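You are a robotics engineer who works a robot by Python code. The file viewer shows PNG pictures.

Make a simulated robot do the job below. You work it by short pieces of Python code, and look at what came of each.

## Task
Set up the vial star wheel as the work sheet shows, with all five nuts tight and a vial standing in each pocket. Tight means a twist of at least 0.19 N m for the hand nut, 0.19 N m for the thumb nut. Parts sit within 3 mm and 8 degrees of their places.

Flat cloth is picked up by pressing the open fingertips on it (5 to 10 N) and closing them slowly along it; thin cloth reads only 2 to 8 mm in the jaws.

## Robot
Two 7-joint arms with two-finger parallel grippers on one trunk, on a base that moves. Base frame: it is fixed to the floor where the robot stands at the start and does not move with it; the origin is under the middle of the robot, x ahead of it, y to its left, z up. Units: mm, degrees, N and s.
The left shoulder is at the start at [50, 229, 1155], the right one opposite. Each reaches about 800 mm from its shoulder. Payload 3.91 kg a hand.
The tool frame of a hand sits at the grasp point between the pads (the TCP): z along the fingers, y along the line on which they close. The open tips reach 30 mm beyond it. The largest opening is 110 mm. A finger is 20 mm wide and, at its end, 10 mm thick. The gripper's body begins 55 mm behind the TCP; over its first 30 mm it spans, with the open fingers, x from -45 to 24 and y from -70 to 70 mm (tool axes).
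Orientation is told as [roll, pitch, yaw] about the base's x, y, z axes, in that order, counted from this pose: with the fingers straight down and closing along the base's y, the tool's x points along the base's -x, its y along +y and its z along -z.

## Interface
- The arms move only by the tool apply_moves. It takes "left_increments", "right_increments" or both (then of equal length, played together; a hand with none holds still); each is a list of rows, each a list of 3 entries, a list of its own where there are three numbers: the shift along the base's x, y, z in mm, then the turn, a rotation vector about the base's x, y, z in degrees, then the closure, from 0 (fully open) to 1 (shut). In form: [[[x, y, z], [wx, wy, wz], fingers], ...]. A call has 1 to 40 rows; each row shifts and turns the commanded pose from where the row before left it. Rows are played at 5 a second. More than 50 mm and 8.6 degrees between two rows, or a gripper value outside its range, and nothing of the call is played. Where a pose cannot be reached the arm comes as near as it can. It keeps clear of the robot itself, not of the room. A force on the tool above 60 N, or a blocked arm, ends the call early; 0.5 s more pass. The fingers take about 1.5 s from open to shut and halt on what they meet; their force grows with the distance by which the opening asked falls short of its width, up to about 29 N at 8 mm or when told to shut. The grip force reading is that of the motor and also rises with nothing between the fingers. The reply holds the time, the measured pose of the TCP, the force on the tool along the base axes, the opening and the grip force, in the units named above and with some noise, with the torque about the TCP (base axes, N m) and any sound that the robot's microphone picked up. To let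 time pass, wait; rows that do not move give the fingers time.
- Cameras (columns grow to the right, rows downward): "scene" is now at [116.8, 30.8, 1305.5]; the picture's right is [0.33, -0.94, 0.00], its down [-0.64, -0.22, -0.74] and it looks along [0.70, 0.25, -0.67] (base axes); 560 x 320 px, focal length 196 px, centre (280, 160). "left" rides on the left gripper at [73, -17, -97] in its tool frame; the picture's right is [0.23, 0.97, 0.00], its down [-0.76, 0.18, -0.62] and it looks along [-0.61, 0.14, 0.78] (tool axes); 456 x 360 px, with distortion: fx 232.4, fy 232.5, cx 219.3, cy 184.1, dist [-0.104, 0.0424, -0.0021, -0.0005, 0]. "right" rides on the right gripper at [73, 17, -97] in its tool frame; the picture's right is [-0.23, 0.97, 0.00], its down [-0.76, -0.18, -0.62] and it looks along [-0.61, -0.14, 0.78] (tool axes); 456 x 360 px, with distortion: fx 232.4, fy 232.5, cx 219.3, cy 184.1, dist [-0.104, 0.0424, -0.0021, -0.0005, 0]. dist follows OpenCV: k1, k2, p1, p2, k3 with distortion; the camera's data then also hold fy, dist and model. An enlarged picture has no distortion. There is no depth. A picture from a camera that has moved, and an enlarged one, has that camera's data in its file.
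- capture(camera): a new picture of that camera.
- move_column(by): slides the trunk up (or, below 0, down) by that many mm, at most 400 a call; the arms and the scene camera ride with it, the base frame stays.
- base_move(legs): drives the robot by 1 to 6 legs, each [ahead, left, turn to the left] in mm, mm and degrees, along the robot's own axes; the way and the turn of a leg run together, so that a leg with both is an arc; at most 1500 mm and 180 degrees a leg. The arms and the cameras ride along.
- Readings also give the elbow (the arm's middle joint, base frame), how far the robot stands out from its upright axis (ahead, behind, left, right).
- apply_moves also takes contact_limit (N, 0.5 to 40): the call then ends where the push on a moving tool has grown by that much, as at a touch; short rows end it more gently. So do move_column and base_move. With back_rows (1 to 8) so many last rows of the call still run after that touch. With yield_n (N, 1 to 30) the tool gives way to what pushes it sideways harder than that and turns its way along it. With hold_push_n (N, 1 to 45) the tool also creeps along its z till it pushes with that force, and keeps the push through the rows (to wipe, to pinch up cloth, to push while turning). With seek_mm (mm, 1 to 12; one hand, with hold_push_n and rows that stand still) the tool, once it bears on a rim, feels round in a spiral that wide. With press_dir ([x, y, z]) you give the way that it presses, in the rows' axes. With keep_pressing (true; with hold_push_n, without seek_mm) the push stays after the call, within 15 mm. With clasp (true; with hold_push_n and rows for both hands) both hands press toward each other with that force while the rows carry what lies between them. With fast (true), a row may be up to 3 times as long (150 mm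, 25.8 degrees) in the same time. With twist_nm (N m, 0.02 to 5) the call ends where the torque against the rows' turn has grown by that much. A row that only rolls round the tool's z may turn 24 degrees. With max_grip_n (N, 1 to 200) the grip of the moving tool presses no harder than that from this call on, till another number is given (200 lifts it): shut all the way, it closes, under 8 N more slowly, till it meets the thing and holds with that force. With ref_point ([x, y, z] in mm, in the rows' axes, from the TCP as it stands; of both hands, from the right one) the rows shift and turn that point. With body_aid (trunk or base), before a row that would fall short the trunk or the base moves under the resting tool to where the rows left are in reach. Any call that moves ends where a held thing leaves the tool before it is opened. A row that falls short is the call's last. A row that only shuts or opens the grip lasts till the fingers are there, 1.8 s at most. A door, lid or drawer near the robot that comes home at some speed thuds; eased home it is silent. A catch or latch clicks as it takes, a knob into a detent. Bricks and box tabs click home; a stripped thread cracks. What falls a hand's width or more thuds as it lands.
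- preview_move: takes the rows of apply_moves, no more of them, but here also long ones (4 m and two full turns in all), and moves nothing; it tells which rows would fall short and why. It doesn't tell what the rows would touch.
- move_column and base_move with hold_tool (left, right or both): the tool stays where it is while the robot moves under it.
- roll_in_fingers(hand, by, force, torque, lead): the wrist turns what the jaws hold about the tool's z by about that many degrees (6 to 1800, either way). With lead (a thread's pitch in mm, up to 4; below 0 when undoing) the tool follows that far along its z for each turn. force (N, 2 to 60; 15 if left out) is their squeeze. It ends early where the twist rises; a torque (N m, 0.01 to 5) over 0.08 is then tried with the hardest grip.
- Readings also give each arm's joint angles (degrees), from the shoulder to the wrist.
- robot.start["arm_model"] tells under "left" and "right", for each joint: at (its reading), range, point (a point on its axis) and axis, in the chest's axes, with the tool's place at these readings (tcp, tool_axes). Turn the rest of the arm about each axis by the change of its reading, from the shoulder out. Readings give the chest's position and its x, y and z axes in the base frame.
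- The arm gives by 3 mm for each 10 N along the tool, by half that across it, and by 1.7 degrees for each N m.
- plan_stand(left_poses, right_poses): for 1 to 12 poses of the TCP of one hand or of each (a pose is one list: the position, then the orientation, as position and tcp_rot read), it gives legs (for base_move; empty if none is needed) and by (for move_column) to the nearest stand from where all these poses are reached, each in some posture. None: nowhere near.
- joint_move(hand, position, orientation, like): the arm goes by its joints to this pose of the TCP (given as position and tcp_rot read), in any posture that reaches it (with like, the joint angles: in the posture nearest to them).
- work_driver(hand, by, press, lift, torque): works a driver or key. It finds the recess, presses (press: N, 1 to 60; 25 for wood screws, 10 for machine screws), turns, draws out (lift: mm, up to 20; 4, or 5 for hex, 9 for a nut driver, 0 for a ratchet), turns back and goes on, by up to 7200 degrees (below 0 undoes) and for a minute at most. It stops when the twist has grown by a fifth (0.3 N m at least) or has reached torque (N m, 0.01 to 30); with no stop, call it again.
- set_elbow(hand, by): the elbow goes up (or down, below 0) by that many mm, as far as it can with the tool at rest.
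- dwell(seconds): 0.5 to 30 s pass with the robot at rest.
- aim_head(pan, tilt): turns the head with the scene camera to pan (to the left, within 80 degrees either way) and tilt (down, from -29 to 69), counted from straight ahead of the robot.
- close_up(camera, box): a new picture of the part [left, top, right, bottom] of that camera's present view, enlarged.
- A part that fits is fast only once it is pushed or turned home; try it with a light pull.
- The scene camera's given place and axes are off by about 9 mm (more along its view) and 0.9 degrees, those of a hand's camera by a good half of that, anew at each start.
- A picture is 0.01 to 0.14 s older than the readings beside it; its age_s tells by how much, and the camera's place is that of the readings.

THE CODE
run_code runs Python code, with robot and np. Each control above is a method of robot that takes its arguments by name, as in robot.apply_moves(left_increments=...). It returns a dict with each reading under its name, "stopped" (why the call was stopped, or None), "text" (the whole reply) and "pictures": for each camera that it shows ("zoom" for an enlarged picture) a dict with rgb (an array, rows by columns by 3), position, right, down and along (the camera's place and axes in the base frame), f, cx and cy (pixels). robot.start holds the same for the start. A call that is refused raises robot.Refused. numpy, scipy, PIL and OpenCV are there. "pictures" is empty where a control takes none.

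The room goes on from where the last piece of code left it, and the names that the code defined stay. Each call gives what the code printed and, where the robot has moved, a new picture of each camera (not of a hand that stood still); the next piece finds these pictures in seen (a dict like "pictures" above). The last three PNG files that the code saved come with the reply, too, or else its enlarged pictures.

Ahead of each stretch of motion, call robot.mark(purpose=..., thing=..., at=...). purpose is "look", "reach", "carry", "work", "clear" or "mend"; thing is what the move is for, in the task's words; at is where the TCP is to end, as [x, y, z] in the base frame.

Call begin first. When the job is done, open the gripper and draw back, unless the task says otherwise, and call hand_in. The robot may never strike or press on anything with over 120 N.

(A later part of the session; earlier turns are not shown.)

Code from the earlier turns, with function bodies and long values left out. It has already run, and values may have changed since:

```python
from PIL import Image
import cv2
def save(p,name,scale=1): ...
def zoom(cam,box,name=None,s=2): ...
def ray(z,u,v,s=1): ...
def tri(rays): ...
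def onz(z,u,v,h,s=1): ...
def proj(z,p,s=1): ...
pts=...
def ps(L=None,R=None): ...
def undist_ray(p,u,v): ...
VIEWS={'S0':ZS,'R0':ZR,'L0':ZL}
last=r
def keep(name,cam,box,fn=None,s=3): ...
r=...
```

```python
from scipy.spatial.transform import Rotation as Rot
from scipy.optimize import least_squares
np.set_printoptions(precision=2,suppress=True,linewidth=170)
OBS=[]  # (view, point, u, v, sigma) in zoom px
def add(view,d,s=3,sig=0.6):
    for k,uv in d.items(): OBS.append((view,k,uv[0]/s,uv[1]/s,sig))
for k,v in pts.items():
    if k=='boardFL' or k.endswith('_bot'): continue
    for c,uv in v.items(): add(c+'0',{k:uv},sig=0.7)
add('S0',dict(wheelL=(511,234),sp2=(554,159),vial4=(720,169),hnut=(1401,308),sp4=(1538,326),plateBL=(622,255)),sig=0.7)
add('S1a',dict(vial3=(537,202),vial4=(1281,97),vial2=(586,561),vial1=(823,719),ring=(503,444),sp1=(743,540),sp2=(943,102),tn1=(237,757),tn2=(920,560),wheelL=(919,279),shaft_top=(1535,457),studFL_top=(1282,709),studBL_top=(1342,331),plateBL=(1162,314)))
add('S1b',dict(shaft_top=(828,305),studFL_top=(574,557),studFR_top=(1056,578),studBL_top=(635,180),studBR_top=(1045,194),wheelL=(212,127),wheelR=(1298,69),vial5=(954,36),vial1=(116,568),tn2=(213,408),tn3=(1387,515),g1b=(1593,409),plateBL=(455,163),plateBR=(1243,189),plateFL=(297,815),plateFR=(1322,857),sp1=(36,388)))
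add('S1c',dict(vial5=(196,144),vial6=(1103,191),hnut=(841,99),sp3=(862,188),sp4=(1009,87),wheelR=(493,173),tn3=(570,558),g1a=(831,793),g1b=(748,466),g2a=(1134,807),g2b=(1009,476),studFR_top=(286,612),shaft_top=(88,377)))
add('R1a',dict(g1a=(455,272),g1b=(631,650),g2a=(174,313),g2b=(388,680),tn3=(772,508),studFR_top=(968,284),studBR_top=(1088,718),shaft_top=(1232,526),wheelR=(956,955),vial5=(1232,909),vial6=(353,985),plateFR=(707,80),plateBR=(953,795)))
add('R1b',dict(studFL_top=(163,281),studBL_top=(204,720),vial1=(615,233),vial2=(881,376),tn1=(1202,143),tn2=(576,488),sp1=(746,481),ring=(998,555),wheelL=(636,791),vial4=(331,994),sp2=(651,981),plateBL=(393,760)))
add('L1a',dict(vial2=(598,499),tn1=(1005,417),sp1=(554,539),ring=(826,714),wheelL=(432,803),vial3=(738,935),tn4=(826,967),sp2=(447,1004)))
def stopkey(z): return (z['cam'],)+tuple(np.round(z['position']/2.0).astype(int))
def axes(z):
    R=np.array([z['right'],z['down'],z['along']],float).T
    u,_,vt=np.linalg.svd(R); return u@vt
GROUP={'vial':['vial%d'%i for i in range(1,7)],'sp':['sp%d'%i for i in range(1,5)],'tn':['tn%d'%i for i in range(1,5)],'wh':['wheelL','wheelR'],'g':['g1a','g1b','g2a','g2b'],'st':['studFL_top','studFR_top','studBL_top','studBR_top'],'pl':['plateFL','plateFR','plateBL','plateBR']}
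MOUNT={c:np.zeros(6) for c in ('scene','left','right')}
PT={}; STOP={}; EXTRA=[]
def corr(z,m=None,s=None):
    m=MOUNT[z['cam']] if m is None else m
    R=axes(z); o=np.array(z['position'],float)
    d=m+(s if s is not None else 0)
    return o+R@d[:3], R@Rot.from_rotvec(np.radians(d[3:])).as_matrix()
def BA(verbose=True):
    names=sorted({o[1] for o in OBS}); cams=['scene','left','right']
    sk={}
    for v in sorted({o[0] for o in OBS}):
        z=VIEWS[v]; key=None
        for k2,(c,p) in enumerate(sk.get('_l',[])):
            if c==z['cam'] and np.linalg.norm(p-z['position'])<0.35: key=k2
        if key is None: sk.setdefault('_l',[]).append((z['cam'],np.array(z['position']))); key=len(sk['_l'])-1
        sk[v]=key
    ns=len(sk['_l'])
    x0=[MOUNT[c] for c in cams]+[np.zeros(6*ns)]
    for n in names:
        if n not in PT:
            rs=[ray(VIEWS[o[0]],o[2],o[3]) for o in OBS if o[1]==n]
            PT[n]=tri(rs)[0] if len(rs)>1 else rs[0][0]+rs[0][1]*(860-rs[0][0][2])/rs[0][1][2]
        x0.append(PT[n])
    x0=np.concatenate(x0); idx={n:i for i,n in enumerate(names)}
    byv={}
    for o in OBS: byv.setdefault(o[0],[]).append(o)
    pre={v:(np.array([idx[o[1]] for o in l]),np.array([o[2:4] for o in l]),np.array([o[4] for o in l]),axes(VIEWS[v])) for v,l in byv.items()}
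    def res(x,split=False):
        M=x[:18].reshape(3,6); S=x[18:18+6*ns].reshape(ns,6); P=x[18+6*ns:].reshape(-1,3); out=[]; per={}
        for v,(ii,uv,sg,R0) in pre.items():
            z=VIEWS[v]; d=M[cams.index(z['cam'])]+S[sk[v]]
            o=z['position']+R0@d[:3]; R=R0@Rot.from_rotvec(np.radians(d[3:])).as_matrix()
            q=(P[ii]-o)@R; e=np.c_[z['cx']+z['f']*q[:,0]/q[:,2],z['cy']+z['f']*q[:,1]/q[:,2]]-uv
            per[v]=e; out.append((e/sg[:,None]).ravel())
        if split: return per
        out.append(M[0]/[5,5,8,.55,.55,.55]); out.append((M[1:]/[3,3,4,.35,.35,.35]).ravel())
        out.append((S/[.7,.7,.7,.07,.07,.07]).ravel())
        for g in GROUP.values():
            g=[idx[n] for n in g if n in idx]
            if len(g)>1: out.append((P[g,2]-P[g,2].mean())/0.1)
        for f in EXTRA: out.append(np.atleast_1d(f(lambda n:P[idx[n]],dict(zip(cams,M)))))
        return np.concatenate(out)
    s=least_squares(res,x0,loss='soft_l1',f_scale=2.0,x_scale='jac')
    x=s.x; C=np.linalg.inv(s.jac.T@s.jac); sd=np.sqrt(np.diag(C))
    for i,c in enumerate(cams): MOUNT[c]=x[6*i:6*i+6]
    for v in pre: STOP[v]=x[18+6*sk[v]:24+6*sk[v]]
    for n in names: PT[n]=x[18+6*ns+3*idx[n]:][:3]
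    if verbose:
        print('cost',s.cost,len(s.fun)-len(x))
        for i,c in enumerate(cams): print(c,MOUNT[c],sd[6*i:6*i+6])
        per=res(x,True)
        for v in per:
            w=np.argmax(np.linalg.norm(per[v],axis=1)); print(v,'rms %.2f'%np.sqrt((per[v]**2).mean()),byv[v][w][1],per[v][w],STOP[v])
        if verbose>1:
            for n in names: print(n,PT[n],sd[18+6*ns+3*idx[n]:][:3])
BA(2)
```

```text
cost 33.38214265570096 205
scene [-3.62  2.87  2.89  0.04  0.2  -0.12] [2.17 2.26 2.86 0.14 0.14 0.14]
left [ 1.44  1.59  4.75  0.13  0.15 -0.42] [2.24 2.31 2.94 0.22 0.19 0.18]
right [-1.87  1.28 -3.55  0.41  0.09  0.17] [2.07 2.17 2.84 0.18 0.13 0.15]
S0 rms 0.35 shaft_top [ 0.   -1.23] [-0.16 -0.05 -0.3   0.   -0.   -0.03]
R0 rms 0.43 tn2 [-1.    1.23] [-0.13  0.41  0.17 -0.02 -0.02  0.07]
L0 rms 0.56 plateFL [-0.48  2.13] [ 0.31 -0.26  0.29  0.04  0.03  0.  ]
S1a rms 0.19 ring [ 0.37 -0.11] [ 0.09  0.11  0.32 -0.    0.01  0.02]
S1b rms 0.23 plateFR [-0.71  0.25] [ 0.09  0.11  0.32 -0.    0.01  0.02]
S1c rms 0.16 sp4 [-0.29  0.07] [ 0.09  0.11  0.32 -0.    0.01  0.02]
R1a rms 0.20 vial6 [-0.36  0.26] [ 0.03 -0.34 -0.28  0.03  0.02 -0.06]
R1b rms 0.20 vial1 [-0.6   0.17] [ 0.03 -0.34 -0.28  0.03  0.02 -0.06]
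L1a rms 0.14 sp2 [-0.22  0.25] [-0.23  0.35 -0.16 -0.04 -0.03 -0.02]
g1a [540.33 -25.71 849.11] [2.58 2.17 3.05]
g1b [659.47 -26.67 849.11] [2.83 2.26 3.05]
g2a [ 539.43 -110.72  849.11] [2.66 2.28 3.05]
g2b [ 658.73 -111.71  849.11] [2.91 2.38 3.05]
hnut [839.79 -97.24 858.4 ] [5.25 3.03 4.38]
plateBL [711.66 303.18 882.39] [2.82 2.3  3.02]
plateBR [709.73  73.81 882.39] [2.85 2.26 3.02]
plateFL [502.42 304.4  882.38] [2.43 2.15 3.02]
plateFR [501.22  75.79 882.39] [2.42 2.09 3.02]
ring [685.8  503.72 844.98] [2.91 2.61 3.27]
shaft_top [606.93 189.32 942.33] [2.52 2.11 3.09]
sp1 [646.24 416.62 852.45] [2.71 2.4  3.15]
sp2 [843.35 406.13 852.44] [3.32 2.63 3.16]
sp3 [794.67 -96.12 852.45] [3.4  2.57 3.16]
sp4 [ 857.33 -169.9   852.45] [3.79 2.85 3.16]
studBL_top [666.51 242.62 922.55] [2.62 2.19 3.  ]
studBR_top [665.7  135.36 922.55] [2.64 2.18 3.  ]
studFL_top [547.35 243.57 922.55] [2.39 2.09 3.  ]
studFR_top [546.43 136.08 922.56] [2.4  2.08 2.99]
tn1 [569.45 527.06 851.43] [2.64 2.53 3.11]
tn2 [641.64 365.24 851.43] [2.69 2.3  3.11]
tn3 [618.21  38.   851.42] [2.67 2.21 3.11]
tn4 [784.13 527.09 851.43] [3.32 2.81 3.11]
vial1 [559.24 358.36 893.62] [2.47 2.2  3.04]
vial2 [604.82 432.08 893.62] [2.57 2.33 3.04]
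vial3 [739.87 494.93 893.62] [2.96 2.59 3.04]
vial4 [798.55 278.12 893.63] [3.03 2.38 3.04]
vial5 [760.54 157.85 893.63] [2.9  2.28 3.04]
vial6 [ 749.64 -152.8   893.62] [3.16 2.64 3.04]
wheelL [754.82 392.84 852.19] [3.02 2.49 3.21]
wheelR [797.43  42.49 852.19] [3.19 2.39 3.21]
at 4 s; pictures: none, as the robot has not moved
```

```python
from scipy.ndimage import map_coordinates, gaussian_filter
def campose(z):
    s=None
    for v,st in STOP.items():
        if VIEWS[v]['cam']==z['cam'] and np.linalg.norm(VIEWS[v]['position']-z['position'])<0.35: s=st
    return corr(z,None,s)
def P2(z,P,pose=None):
    o,R=pose if pose is not None else campose(z); q=(np.atleast_2d(P)-o)@R
    return np.c_[z['cx']+z['f']*q[:,0]/q[:,2],z['cy']+z['f']*q[:,1]/q[:,2]]
def back(z,u,v,h,s=1):
    o,R=campose(z); d=R@np.array([(u/s-z['cx'])/z['f'],(v/s-z['cy'])/z['f'],1]); return o+d*(h-o[2])/d[2]
def look(cam,p,rad,name=None):
    """enlarged picture round a base-frame point"""
    c=dict(robot.capture(camera=cam)['pictures'][cam]); c['cam']=cam
    o,R=campose(c); q=(np.array(p,float)-o)@R
    K=np.array([[c['f'],0,c['cx']],[0,c.get('fy',c['f']),c['cy']],[0,0,1]])
    uv=cv2.projectPoints(q.reshape(1,3),np.zeros(3),np.zeros(3),K,np.array(c.get('dist',np.zeros(5)),float))[0].ravel()
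    H,W=c['rgb'].shape[:2]; h=max(rad*c['f']/q[2],H/12.); w=h*W/H
    h=min(h,H/2); w=min(w,W/2)
    u=np.clip(uv[0],w,W-w); v=np.clip(uv[1],h,H-h)
    z=dict(zoom(cam,[u-w,v-h,u+w,v+h])); z['cam']=cam
    if name: VIEWS[name]=z
    return z
def samp(img,uv):
    return np.stack([map_coordinates(img[...,k],[uv[...,1]-.5,uv[...,0]-.5],order=1,mode='nearest') for k in range(3)],-1)
def ortho(z,c,half,n=500):
    """top view of the plane z=c[2]: up=+x, left=+y"""
    t=(np.arange(n)+.5)/n*2*half-half
    Y,X=np.meshgrid(c[1]-t,c[0]-t); P=np.c_[X.ravel(),Y.ravel(),np.full(n*n,c[2])]
    uv=P2(z,P).reshape(n,n,2).astype(np.float32)-.5
    return cv2.remap(np.asarray(z['rgb']).astype(np.uint8),uv[...,0],uv[...,1],cv2.INTER_CUBIC)
def circ(c,r,a0=0,a1=360,n=48):
    a=np.radians(np.linspace(a0,a1,n,endpoint=(a1-a0)<360)); 
    return np.c_[c[0]+r*np.cos(a),c[1]+r*np.sin(a),np.full(n,c[2])], np.c_[-np.sin(a),np.cos(a),0*a]
def poly(c,af,th,k=6,n=6,m=0.18,sides=None):
    Rr=af/2/np.cos(np.pi/k); P=[];T=[]
    for i in (sides if sides is not None else range(k)):
        a=np.radians(th+360/k*i); b=np.radians(th+360/k*(i+1))
        A=np.array([np.cos(a),np.sin(a),0])*Rr;B=np.array([np.cos(b),np.sin(b),0])*Rr
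        for t in np.linspace(m,1-m,n): P.append(np.array(c)+A+(B-A)*t);T.append((B-A)/np.linalg.norm(B-A))
    return np.array(P),np.array(T)
def line(A,B,n=10):
    A=np.array(A,float);B=np.array(B,float);t=np.linspace(0,1,n)[:,None]
    return A+(B-A)*t,np.tile((B-A)/np.linalg.norm(B-A),(n,1))
def cat(*l): return np.vstack([a[0] for a in l]),np.vstack([a[1] for a in l])
def efit(zs,model,x0,sig0,ranges=(8,5,3,2.5),smooth=1.0,thr=1.5):
    """fit model(x,z)->(points,tangents) to edges in the views zs; sig0: prior sd"""
    if isinstance(zs,dict): zs=[zs]
    x0=np.array(x0,float); x=x0.copy(); sig0=np.array(sig0,float)
    ims=[gaussian_filter(np.asarray(z['rgb'],float),(smooth,smooth,0)) for z in zs]; poses=[campose(z) for z in zs]
    for rg in ranges:
        data=[]
        for z,im,po in zip(zs,ims,poses):
            P,T=model(x,z); uv=P2(z,P,po); t=P2(z,P+T*.1,po)-uv; t/=np.linalg.norm(t,axis=1)[:,None]; n=np.c_[t[:,1],-t[:,0]]
            s=np.arange(-rg,rg+.01,.125); Q=uv[:,None]+n[:,None]*s[None,:,None]
            g=0
            for k in (-1.5,0,1.5): g=g+samp(im,Q+n[:,None]*.5+t[:,None]*k)-samp(im,Q-n[:,None]*.5+t[:,None]*k)
            g=np.linalg.norm(g/3,axis=-1); j=np.argmax(g*np.exp(-(s/rg)**2*.4),1)
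            j2=np.array([max(jj-4,0)+np.argmax(gg[max(jj-4,0):jj+5]) for gg,jj in zip(g,j)])
            H,W=im.shape[:2]; ok=(j2>0)&(j2<len(s)-1)&(g[np.arange(len(j)),j2]>thr)&(uv[:,0]>3)&(uv[:,1]>3)&(uv[:,0]<W-3)&(uv[:,1]<H-3)
            data.append((uv+n*s[j2][:,None],n,ok))
        def res(x):
            return np.concatenate([(((P2(z,model(x,z)[0],po)-q)*n).sum(1))[ok]/.5 for z,po,(q,n,ok) in zip(zs,poses,data)]+[(x-x0)/sig0])
        so=least_squares(res,x,loss='cauchy',f_scale=1.5); x=so.x
    e=so.fun[:-len(x)]*.5
    efit.data=data; efit.info='n=%d/%d inl=%d med=%.2f'%(len(e),sum(len(d[2]) for d in data),(abs(e)<1).sum(),np.median(abs(e)))
    return x
def draw(z,Ps,s=2,col=(255,0,255),crop=None):
    im=cv2.resize(np.asarray(z['rgb']).astype(np.uint8),None,fx=s,fy=s,interpolation=cv2.INTER_CUBIC)
    for P in Ps:
        if isinstance(P,tuple): P=P[0]
        for u,v in P2(z,P)*s-.5:
            if abs(u)<1e4 and abs(v)<1e4: cv2.circle(im,(int(round(u*16)),int(round(v*16))),20,col,-1,cv2.LINE_AA,4)
    return im
def show(ims,name='o.png',cols=None):
    if not isinstance(ims,list): ims=[ims]
    cols=cols or len(ims); H=max(i.shape[0] for i in ims);W=max(i.shape[1] for i in ims); rows=-(-len(ims)//cols)
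    out=np.zeros((H*rows,W*cols,3),np.uint8)
    for k,i in enumerate(ims): out[k//cols*H:k//cols*H+i.shape[0],k%cols*W:k%cols*W+i.shape[1]]=i
    Image.fromarray(out).save(name)
V={}
for n in ('ring','wheelL','wheelR','hnut','tn3','sp1'):
    V[n]=[look('scene',PT[n],40)]
    if n!='hnut': V[n].append(look('right',PT[n],40))
    else: V[n].append(V[n][0])
show([ortho(V[n][0],PT[n],25,400) for n in ('ring','wheelL','wheelR','hnut')]+[ortho(V[n][1],PT[n],25,400) for n in ('ring','wheelL','wheelR','tn3')],'a.png',4)
sh=PT['shaft_top']-[0,0,15]
V['shaft']=[look('scene',sh,40),look('right',sh,30)]
show([draw(V['shaft'][0],[],2),draw(V['shaft'][1],[],2)],'b.png')
zs=look('scene',PT['hnut'],30); zt=look('scene',PT['tn1'],30)
show([draw(zs,[],2),draw(zt,[],2)],'c.png',1)
```

```text
at 4 s; pictures: a.png, c.png
```

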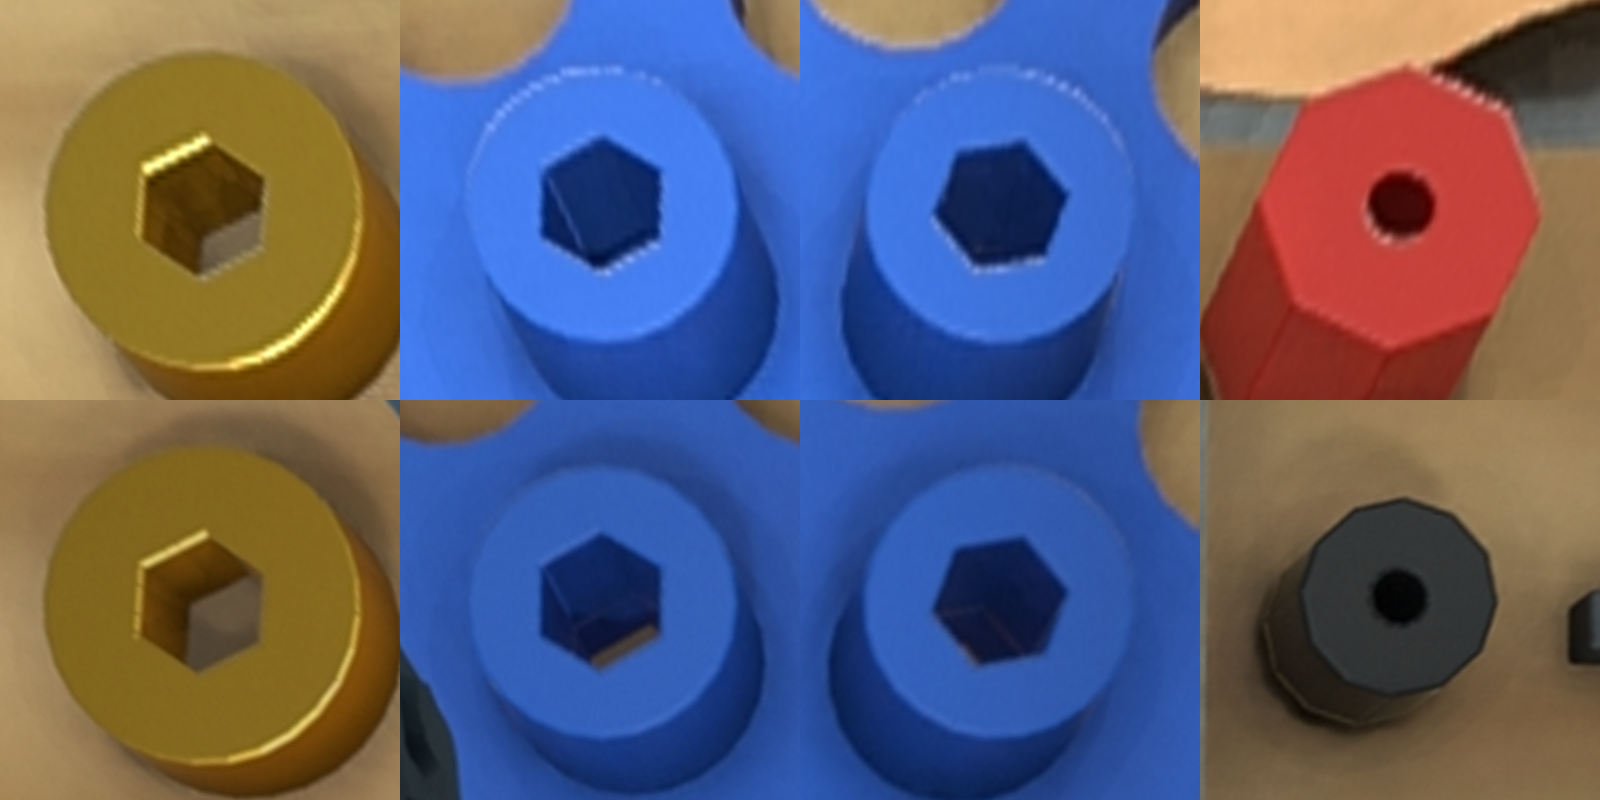

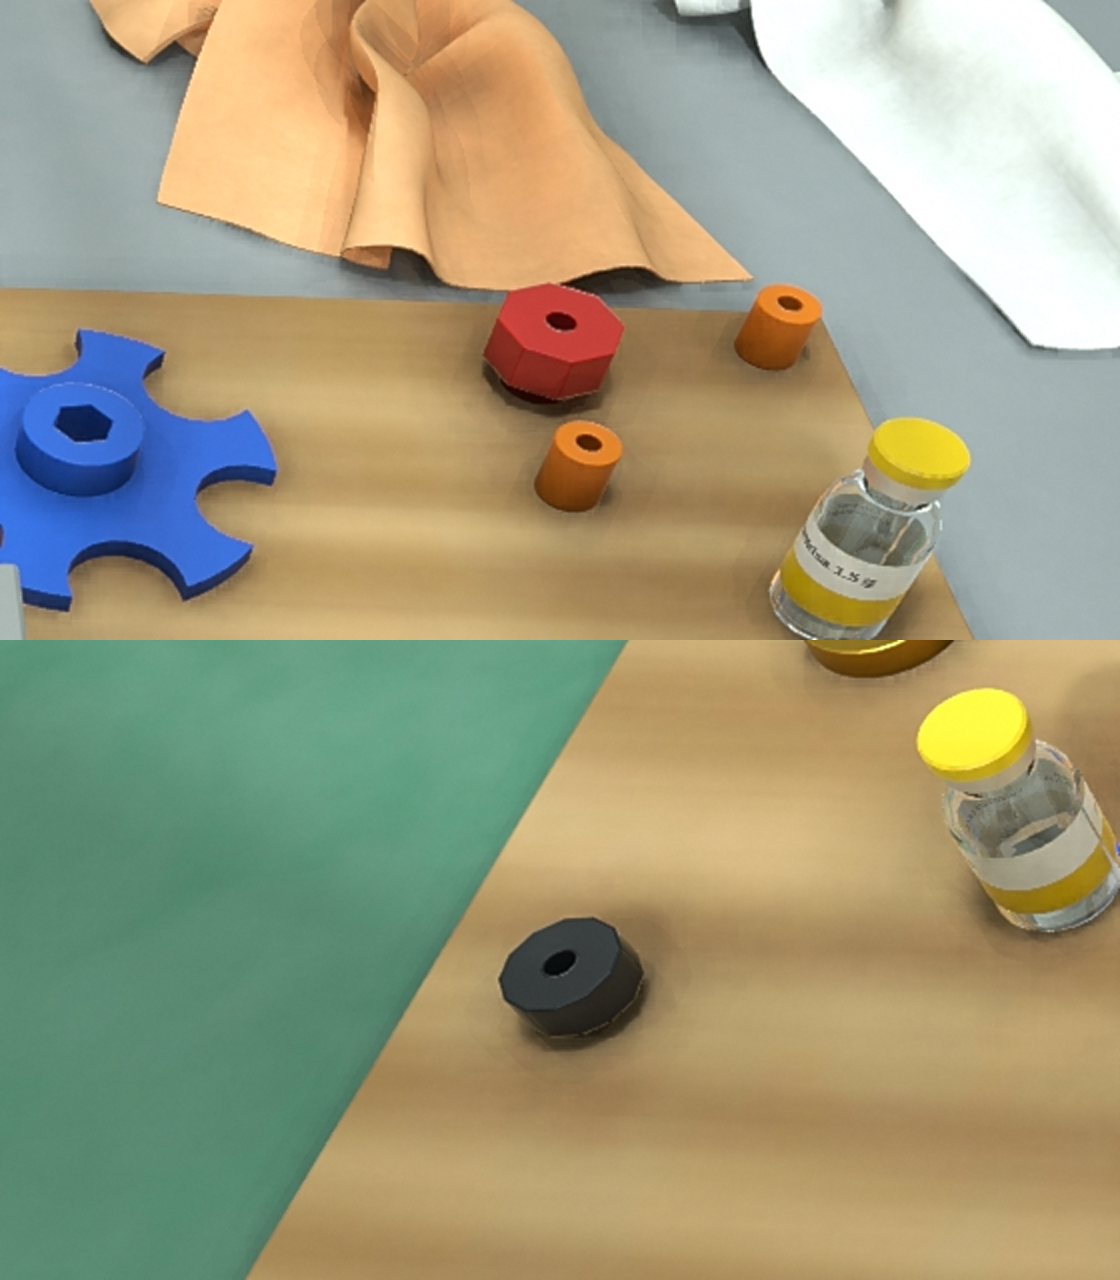

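```python
def m_hex(x,z): c=[x[0],x[1],x[2]]; return cat(circ(c,x[4]),poly(c,x[5],x[3]))
FIT={}
for n,th,R in (('ring',-4,20),('wheelL',-1,17),('wheelR',-22,17)):
    for z in V[n]:
        x=efit(z,m_hex,[*PT[n],th,R,15],[3,3,.01,10,1,1],ranges=(4,3,2)); print(n,x,efit.info)
    FIT[n]=x
def m_wheel(x,z):
    c=np.array([x[0],x[1],x[2]]); L=[]
    for i in range(6):
        a=x[3]+60*i; L.append(circ(c,x[4],a-8,a+8,5))
        b=np.radians(a+30); L.append(circ(c+x[5]*np.array([np.cos(b),np.sin(b),0]),x[6],a+30+110,a+30+250,12))
    return cat(*L)
ims=[]
for n in ('wheelL','wheelR'):
    z=look('scene',PT[n],70); V[n].append(z)
    x=efit(z,m_wheel,[*PT[n][:2],PT[n][2]-12,FIT[n][3],55,49,15.5],[.3,.3,3,5,3,3,2],ranges=(6,4,2,1.5)); print(n,x,efit.info); ims.append(draw(z,[m_wheel(x,z)],2))
show(ims,'a.png',1)
c=PT['shaft_top']
show([ortho(V['shaft'][0],c-[0,0,15],20,500),ortho(V['shaft'][1],c-[0,0,15],20,500),ortho(V['shaft'][0],c-[0,0,60],20,500),ortho(V['shaft'][1],c-[0,0,60],20,500)],'b.png',2)
show([draw(V['shaft'][0],[],3)[:,500:1200],draw(V['shaft'][1],[],3)[:,300:1100]],'c.png')
```

```text
ring [684.42 503.16 844.98  -2.83  19.93  14.4 ] n=84/84 inl=84 med=0.26
ring [685.07 503.35 844.98  -3.77  19.91  14.78] n=84/84 inl=84 med=0.18
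wheelL [754.41 392.72 852.19  -0.49  17.01  14.63] n=84/84 inl=81 med=0.23
wheelL [754.49 392.63 852.19  -0.71  16.76  14.96] n=84/84 inl=83 med=0.24
wheelR [796.88  42.33 852.19 -20.67  17.03  14.67] n=84/84 inl=76 med=0.25
wheelR [797.21  42.54 852.19 -20.19  16.83  14.86] n=84/84 inl=84 med=0.25
wheelL [754.79 392.88 839.73  -0.47  56.17  50.11  15.52] n=102/102 inl=102 med=0.12
wheelR [797.37  42.24 839.57 -20.57  56.13  50.12  15.53] n=100/102 inl=100 med=0.12
at 4 s; pictures: a.png, b.png, c.png
```

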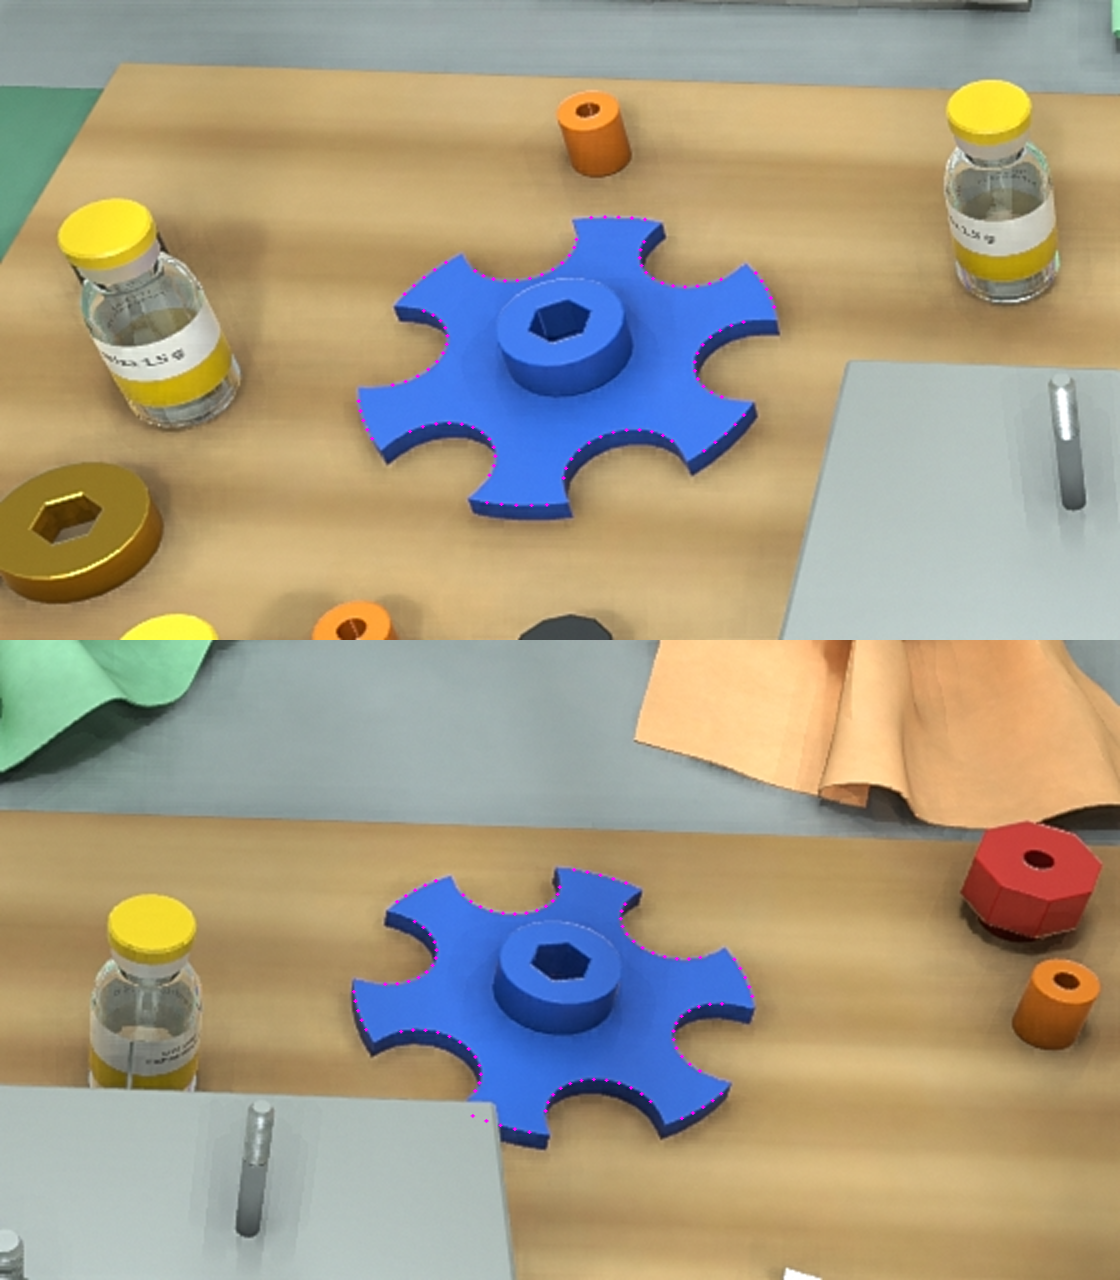

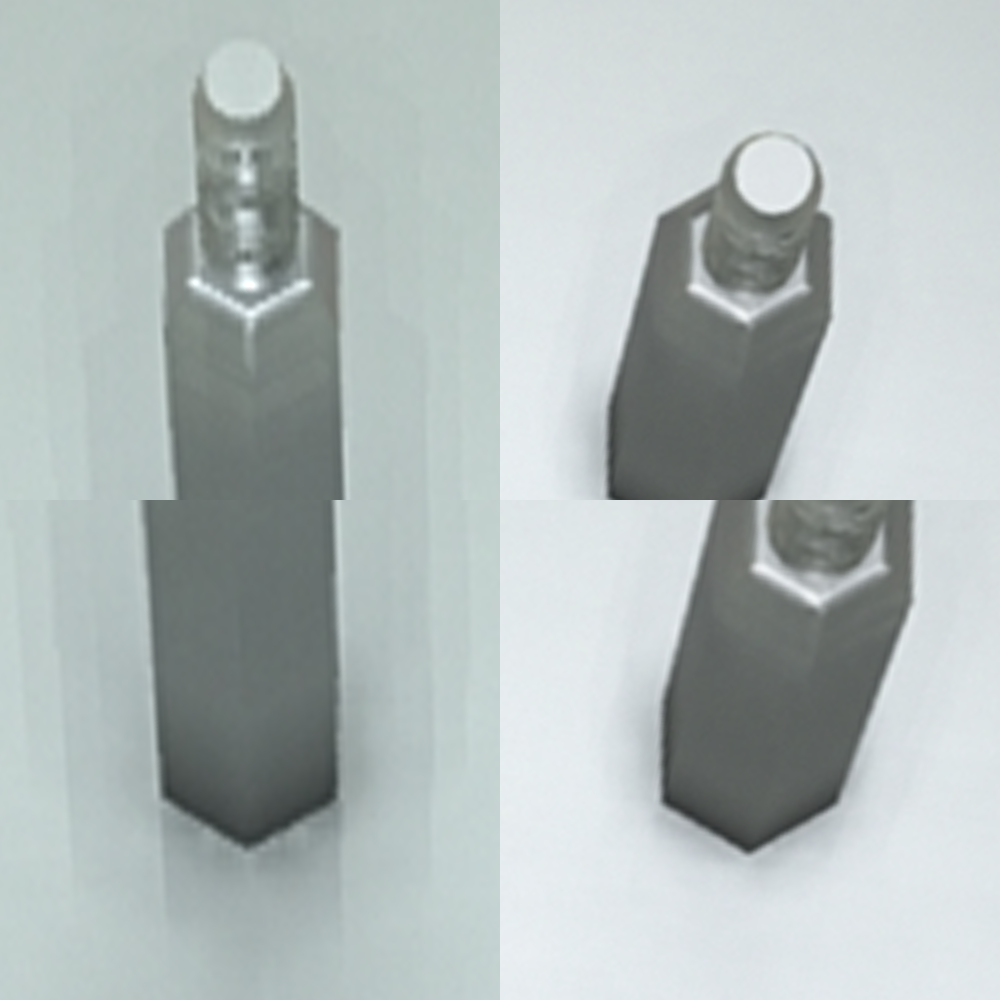

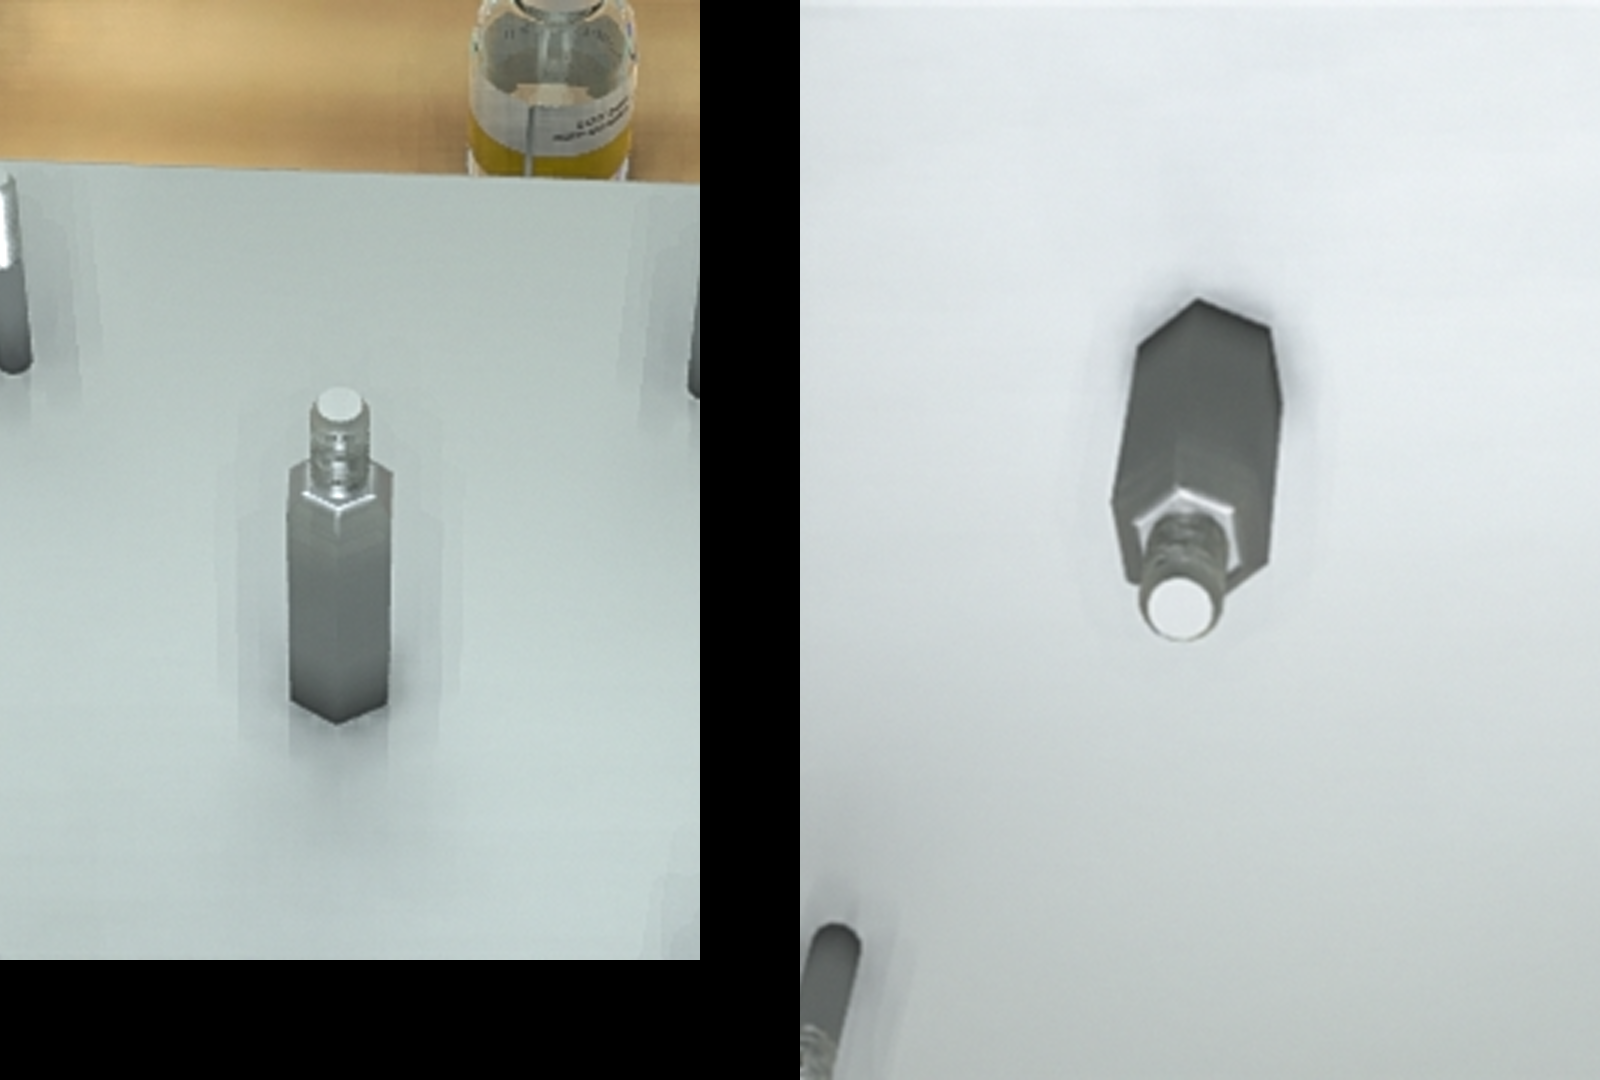

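```python
R0t=np.diag([-1.,1,-1])
def Rtool(rpy): return Rot.from_euler('xyz',rpy,degrees=True).as_matrix()@R0t
def rpy_of(R): return Rot.from_matrix(R@R0t).as_euler('xyz',degrees=True)
# nominal mounts from the start readings
for h in ('left','right'):
    for rr,p in ((robot.start,robot.start['pictures'][h]),(last,seen[h] if h in seen else VIEWS['L1a' if h=='left' else 'R1a'])):
        Rt=Rtool(rr[h+'_tcp_rot']); print(h,Rt.T@(p['position']-np.array(rr[h+'_position'])),np.round(Rt.T@axes(p),4).T.tolist())
def nominal(h):
    sg=-1 if h=='left' else 1
    t=np.array([73,17*sg,-97.]); 
    al=np.array([-0.6072,-0.1407*sg,0.7820]); ri=np.array([-0.2269*sg,0.9739,0]); al/=np.linalg.norm(al); ri-=al*(ri@al); ri/=np.linalg.norm(ri)
    return t,np.array([ri,np.cross(al,ri),al]).T
NOM={h:nominal(h) for h in ('left','right')}
def tool_of(z):
    """tool pose that goes with the given camera pose"""
    t,Rc=NOM[z['cam']]; Rt=axes(z)@Rc.T; return z['position']-Rt@t,Rt
ims=[];FT={}
for h in ('left','right'):
    p=dict(robot.capture(camera=h)['pictures'][h],cam=h); o,Rt=tool_of(p); print(h,o,rpy_of(Rt))
    for sy in (-1,1):
        z=look(h,o+Rt@[0,55*sy,22],22); FT[h,sy]=z
        L=cat(line([-10,55*sy,30],[10,55*sy,30]),line([-10,55*sy,30],[-10,55*sy,0]),line([10,55*sy,30],[10,55*sy,0]),line([10,55*sy,30],[10,65*sy,30],5))[0]
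        ims.append(draw(z,[o+L@Rt.T],2))
show(ims,'a.png',2)
```

```text
left [ 73.3 -17.1 -97. ] [[0.227, 0.9739, 0.001], [-0.7606, 0.1779, -0.6243], [-0.6082, 0.1409, 0.7812]]
left [ 71.71 -17.03 -95.23] [[0.2268, 0.9739, -0.0023], [-0.7628, 0.1761, -0.6222], [-0.6056, 0.1429, 0.7828]]
right [ 72.7   16.73 -96.33] [[-0.2268, 0.9739, -0.0025], [-0.7623, -0.1791, -0.622], [-0.6062, -0.1391, 0.783]]
right [ 72.15  16.84 -95.8 ] [[-0.2308, 0.973, -0.0], [-0.7609, -0.1805, -0.6233], [-0.6065, -0.1438, 0.782]]
left [ 423.57  509.33 1207.93] [0.14 0.01 5.32]
right [ 533.31  227.83 1201.8 ] [-0.03  0.01  5.05]
at 4 s; pictures: a.png
```

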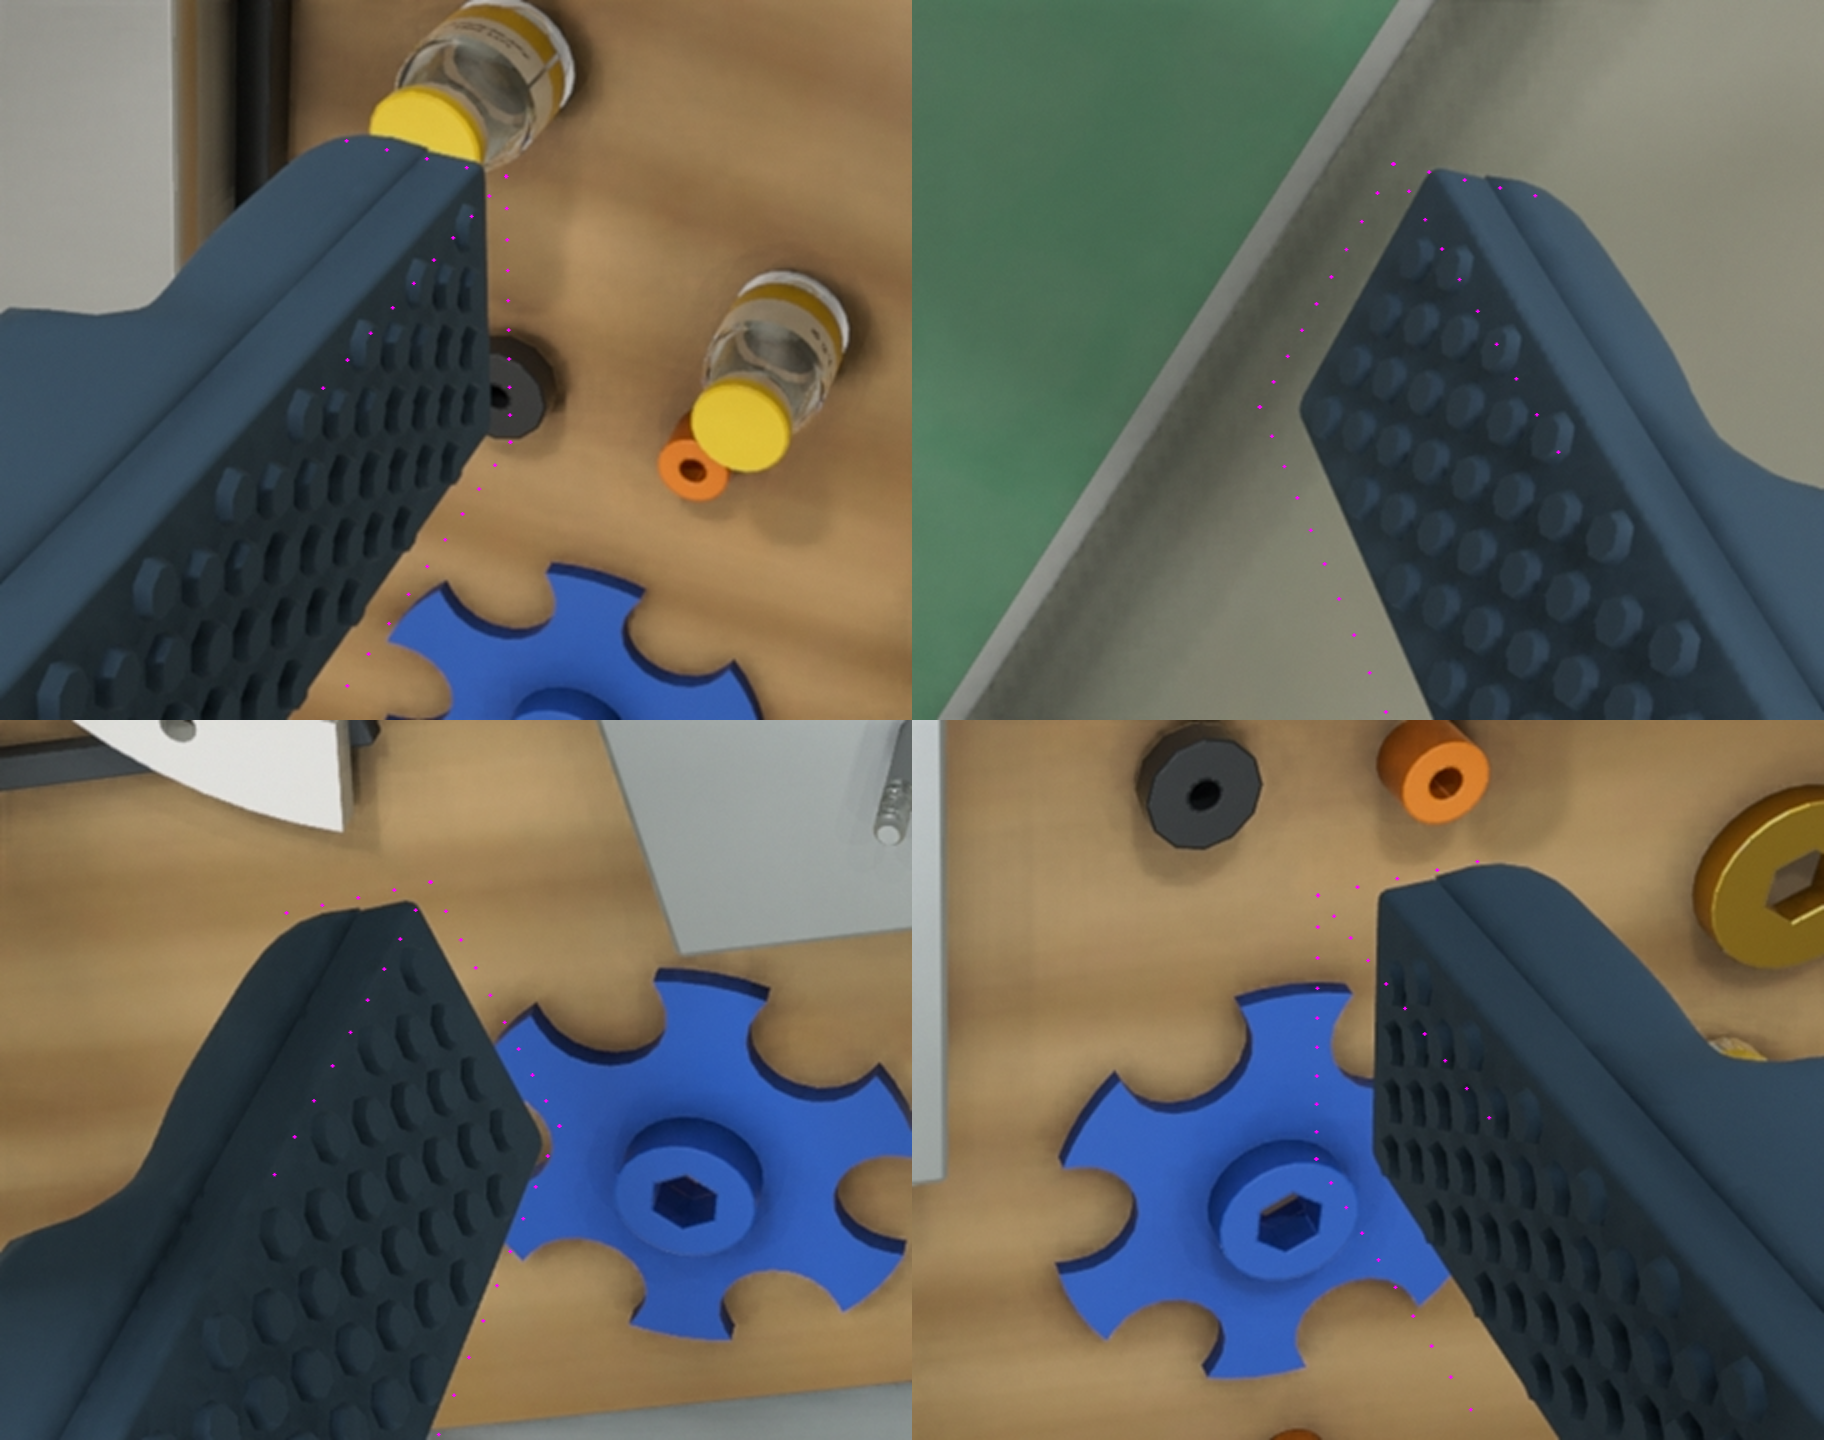

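```python
FC={('left',-1):[(484,165),(491,428)],('left',1):[(524,168),(387,408)],('right',-1):[(415,181),(544,422)],('right',1):[(467,173),(461,440)]}
def cam_in_tool(h,m=None):
    m=MOUNT[h] if m is None else m; t,Rc=NOM[h]
    return t+Rc@m[:3], Rc@Rot.from_rotvec(np.radians(m[3:])).as_matrix()
FG=np.array([10.,55.8,30.])
def finger_res(get,M,g=None):
    g=FG if g is None else g; out=[]
    for (h,sy),c in FC.items():
        z=FT[h,sy]; P=np.array([[g[0],sy*g[1],g[2]],[-g[0],sy*g[1],g[2]]])
        out.append((P2(z,P,cam_in_tool(h,M[h]))-np.array(c)/2).ravel()/3.0)
    return np.concatenate(out)
EXTRA[:]=[finger_res]
for d in (55.0,55.5,56,56.5):
    FG[1]=d; BA(0); print(d,MOUNT['left'],MOUNT['right'],PT['shaft_top'],np.round(finger_res(None,MOUNT)*3,1))
```

```text
55.0 [ 0.54  1.92  9.75  0.32  0.08 -0.37] [-3.07 -0.61  2.49  0.41  0.11  0.22] [608.93 188.09 937.03] [ 0.6 -2.   0.3  5.3  0.6 -3.5 -1.4  2.6 -0.8 -3.   2.7  2.7 -1.2 -2.3 -1.3  2. ]
55.5 [ 0.5   2.12  8.56  0.31  0.1  -0.37] [-3.08 -0.46  1.26  0.4   0.1   0.21] [608.35 188.12 938.13] [ 0.5 -1.6  0.1  4.6  0.4 -3.  -1.   2.  -0.7 -2.5  2.2  2.2 -1.  -1.7 -1.1  1.4]
56 [ 0.45  2.32  7.38  0.31  0.12 -0.37] [-3.1  -0.3   0.02  0.39  0.1   0.21] [607.78 188.15 939.23] [ 0.4 -1.2 -0.1  3.9  0.2 -2.4 -0.6  1.5 -0.7 -2.   1.7  1.6 -0.7 -1.2 -0.9  0.8]
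56.5 [ 0.41  2.51  6.19  0.31  0.13 -0.38] [-3.11 -0.14 -1.21  0.38  0.1   0.2 ] [607.2  188.17 940.33] [ 0.2 -0.7 -0.2  3.2  0.1 -1.9 -0.2  0.9 -0.6 -1.5  1.2  1.1 -0.5 -0.7 -0.7  0.2]
at 4 s; pictures: none, as the robot has not moved
```

```python
FG[:]=[9.8,57.0,30]; BA(0); print(MOUNT,PT['shaft_top'],PT['ring'])
CMD={h:dict(p=np.array(last[h+'_position'],float),R=Rtool(last[h+'_tcp_rot']),c=0.0) for h in ('left','right')}
for h in CMD: CMD[h]['R']=Rtool([0,0,5.28])
def ori(yaw,tilt=0):
    """fingers down, turned by yaw; tilt>0 points the fingers away from the camera side"""
    return Rot.from_euler('z',yaw,degrees=True).as_matrix()@Rot.from_euler('y',-tilt,degrees=True).as_matrix()@R0t
def clo(w): return float(np.clip(1-w/110.,0,1))
def blend(ps,rad):
    ps=[np.array(p,float) for p in ps]; out=[ps[0]]
    for i in range(1,len(ps)-1):
        a,b,c=ps[i-1],ps[i],ps[i+1]; la=np.linalg.norm(b-a); lc=np.linalg.norm(c-b)
        ra=min(rad,la*(0.5 if i>1 else 0.7)); rc=min(rad,lc*(0.5 if i<len(ps)-2 else 0.7))
        A=b+(a-b)/max(la,1e-6)*ra; C=b+(c-b)/max(lc,1e-6)*rc
        for t in np.linspace(0,1,15): out.append((1-t)**2*A+2*t*(1-t)*b+t*t*C)
    out.append(ps[-1]); return np.array(out)
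def ease(n,a=0.3):
    t=(np.arange(n)+.5)/n; v=np.minimum(1,np.minimum(t,1-t)/a+0.08); return np.cumsum(v)/v.sum()
def win(s,w): return np.clip((s-w[0])/(w[1]-w[0]),0,1)
def plan(h,ways,R=None,width=None,v=42,rad=60,rw=(0,1),gw=(0,1),n=None,rv=None,wmax=8.2,start=None):
    """rows for one flowing path; rw,gw: parts of the path over which hand turns / fingers move"""
    st=start or CMD[h]; pl=blend([st['p']]+list(ways),rad); d=np.r_[0,np.cumsum(np.linalg.norm(np.diff(pl,axis=0),axis=1))]
    if rv is None: rv=np.zeros(3) if R is None else Rot.from_matrix(R@st['R'].T).as_rotvec(degrees=True)
    rv=np.array(rv,float); c1=st['c'] if width is None else clo(width)
    for m in ([n] if n else range(2,200)):
        s=ease(m); t=np.arange(1,m+1)/m
        P=np.array([np.interp(s*d[-1],d,pl[:,k]) for k in range(3)]).T
        fr=win(s,rw); dP=np.diff(np.vstack([st['p'],P]),axis=0); dR=np.diff(np.r_[0,fr])[:,None]*rv
        if np.linalg.norm(dP,axis=1).max()<=v and np.linalg.norm(dR,axis=1).max()<=wmax: break
    C=st['c']+(c1-st['c'])*win(s,gw)
    return [[[float(a) for a in dp],[float(a) for a in dr],float(np.clip(c,0,1))] for dp,dr,c in zip(dP,dR,C)]
def after(st,rows):
    p=st['p'].copy();R=st['R'].copy()
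    for dp,dr,c in rows: p=p+dp; R=Rot.from_rotvec(dr,degrees=True).as_matrix()@R
    return dict(p=p,R=R,c=rows[-1][2])
def still(h,n,c=None): return [[[0,0,0],[0,0,0],CMD[h]['c'] if c is None else c] for _ in range(n)]
def pad(L,R):
    n=max(len(L),len(R)); return [x+[[[0,0,0],[0,0,0],x[-1][2]]]*(n-len(x)) for x in (L,R)]
def pv(left=None,right=None):
    kw={}
    if left and right: left,right=pad(left,right)
    if left: kw['left_increments']=left
    if right: kw['right_increments']=right
    t=robot.preview_move(**kw)['text']; print('preview',len(left or right),t); return t.startswith('every row is in reach')
def rep(r,hs=('left','right')):
    if r.get('stopped'): print('STOPPED:',r['stopped'])
    for h in hs:
        e=np.array(r[h+'_position'])-CMD[h]['p']; er=Rot.from_matrix(Rtool(r[h+'_tcp_rot'])@CMD[h]['R'].T).as_rotvec(degrees=True)
        print(h,r[h+'_position'],r[h+'_tcp_rot'],'err',e,er,'F',r[h+'_force'],'T',r[h+'_ft_torque'],'w',r[h+'_width'],r[h+'_finger_force'],'\n   j',r[h+'_joint angles'],'elb',r[h+'_elbow'])
    known=('clock','left_','right_','trunk','robot x','stands','chest','head')
    ex=[l for l in r['text'].split('\n') if not l.startswith(known)]
    print('t',r['clock'],'chest',r['chest position'],ex if ex else '')
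def sync(h,r=None,rot=False):
    r=r or last; CMD[h]['p']=np.array(r[h+'_position'],float)
    if rot: CMD[h]['R']=Rtool(r[h+'_tcp_rot'])
def go(left=None,right=None,check=True,**kw):
    global last
    if left and right: left,right=pad(left,right)
    if check and not pv(left,right): raise RuntimeError('out of reach')
    if left: kw['left_increments']=left
    if right: kw['right_increments']=right
    r=robot.apply_moves(**kw); last=r
    hs=[h for h,x in (('left',left),('right',right)) if x]
    for h,x in (('left',left),('right',right)):
        if x: CMD[h]=after(CMD[h],x)
    rep(r,hs); return r
def mark(p,t,at): robot.mark(purpose=p,thing=t,at=[float(round(a,1)) for a in at])
ZB=PT['ring'][2]-10; print('board',ZB)
tL=np.array([*PT['ring'][:2],ZB+30+75]); tR=np.array([*PT['wheelR'][:2],ZB+30+90])+[-15,-5,0]
L=plan('left',[tL+[-20,0,90],tL],ori(20),62,rad=120)
Rr=plan('right',[tR+[-30,0,90],tR],ori(-30),56,rad=120)
n=max(len(L),len(Rr)); L=plan('left',[tL+[-20,0,90],tL],ori(20),62,rad=120,n=n); Rr=plan('right',[tR+[-30,0,90],tR],ori(-30),56,rad=120,n=n)
pv(L,Rr)
z=zoom('scene',[140,0,320,90],'a.png',2)
z=zoom('scene',[125,10,270,115],'b.png',3)
```

```text
{'scene': array([-2.62,  3.75,  3.83,  0.02,  0.2 , -0.09]), 'left': array([ 0.35,  2.75,  5.1 ,  0.31,  0.15, -0.38]), 'right': array([-3.11,  0.06, -2.35,  0.39,  0.09,  0.2 ])} [606.63 188.2  941.32] [685.78 502.51 843.76]
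board 833.7642736265609
preview 14 every row is in reach
at 4 s; pictures: scene, a.png, b.png
```

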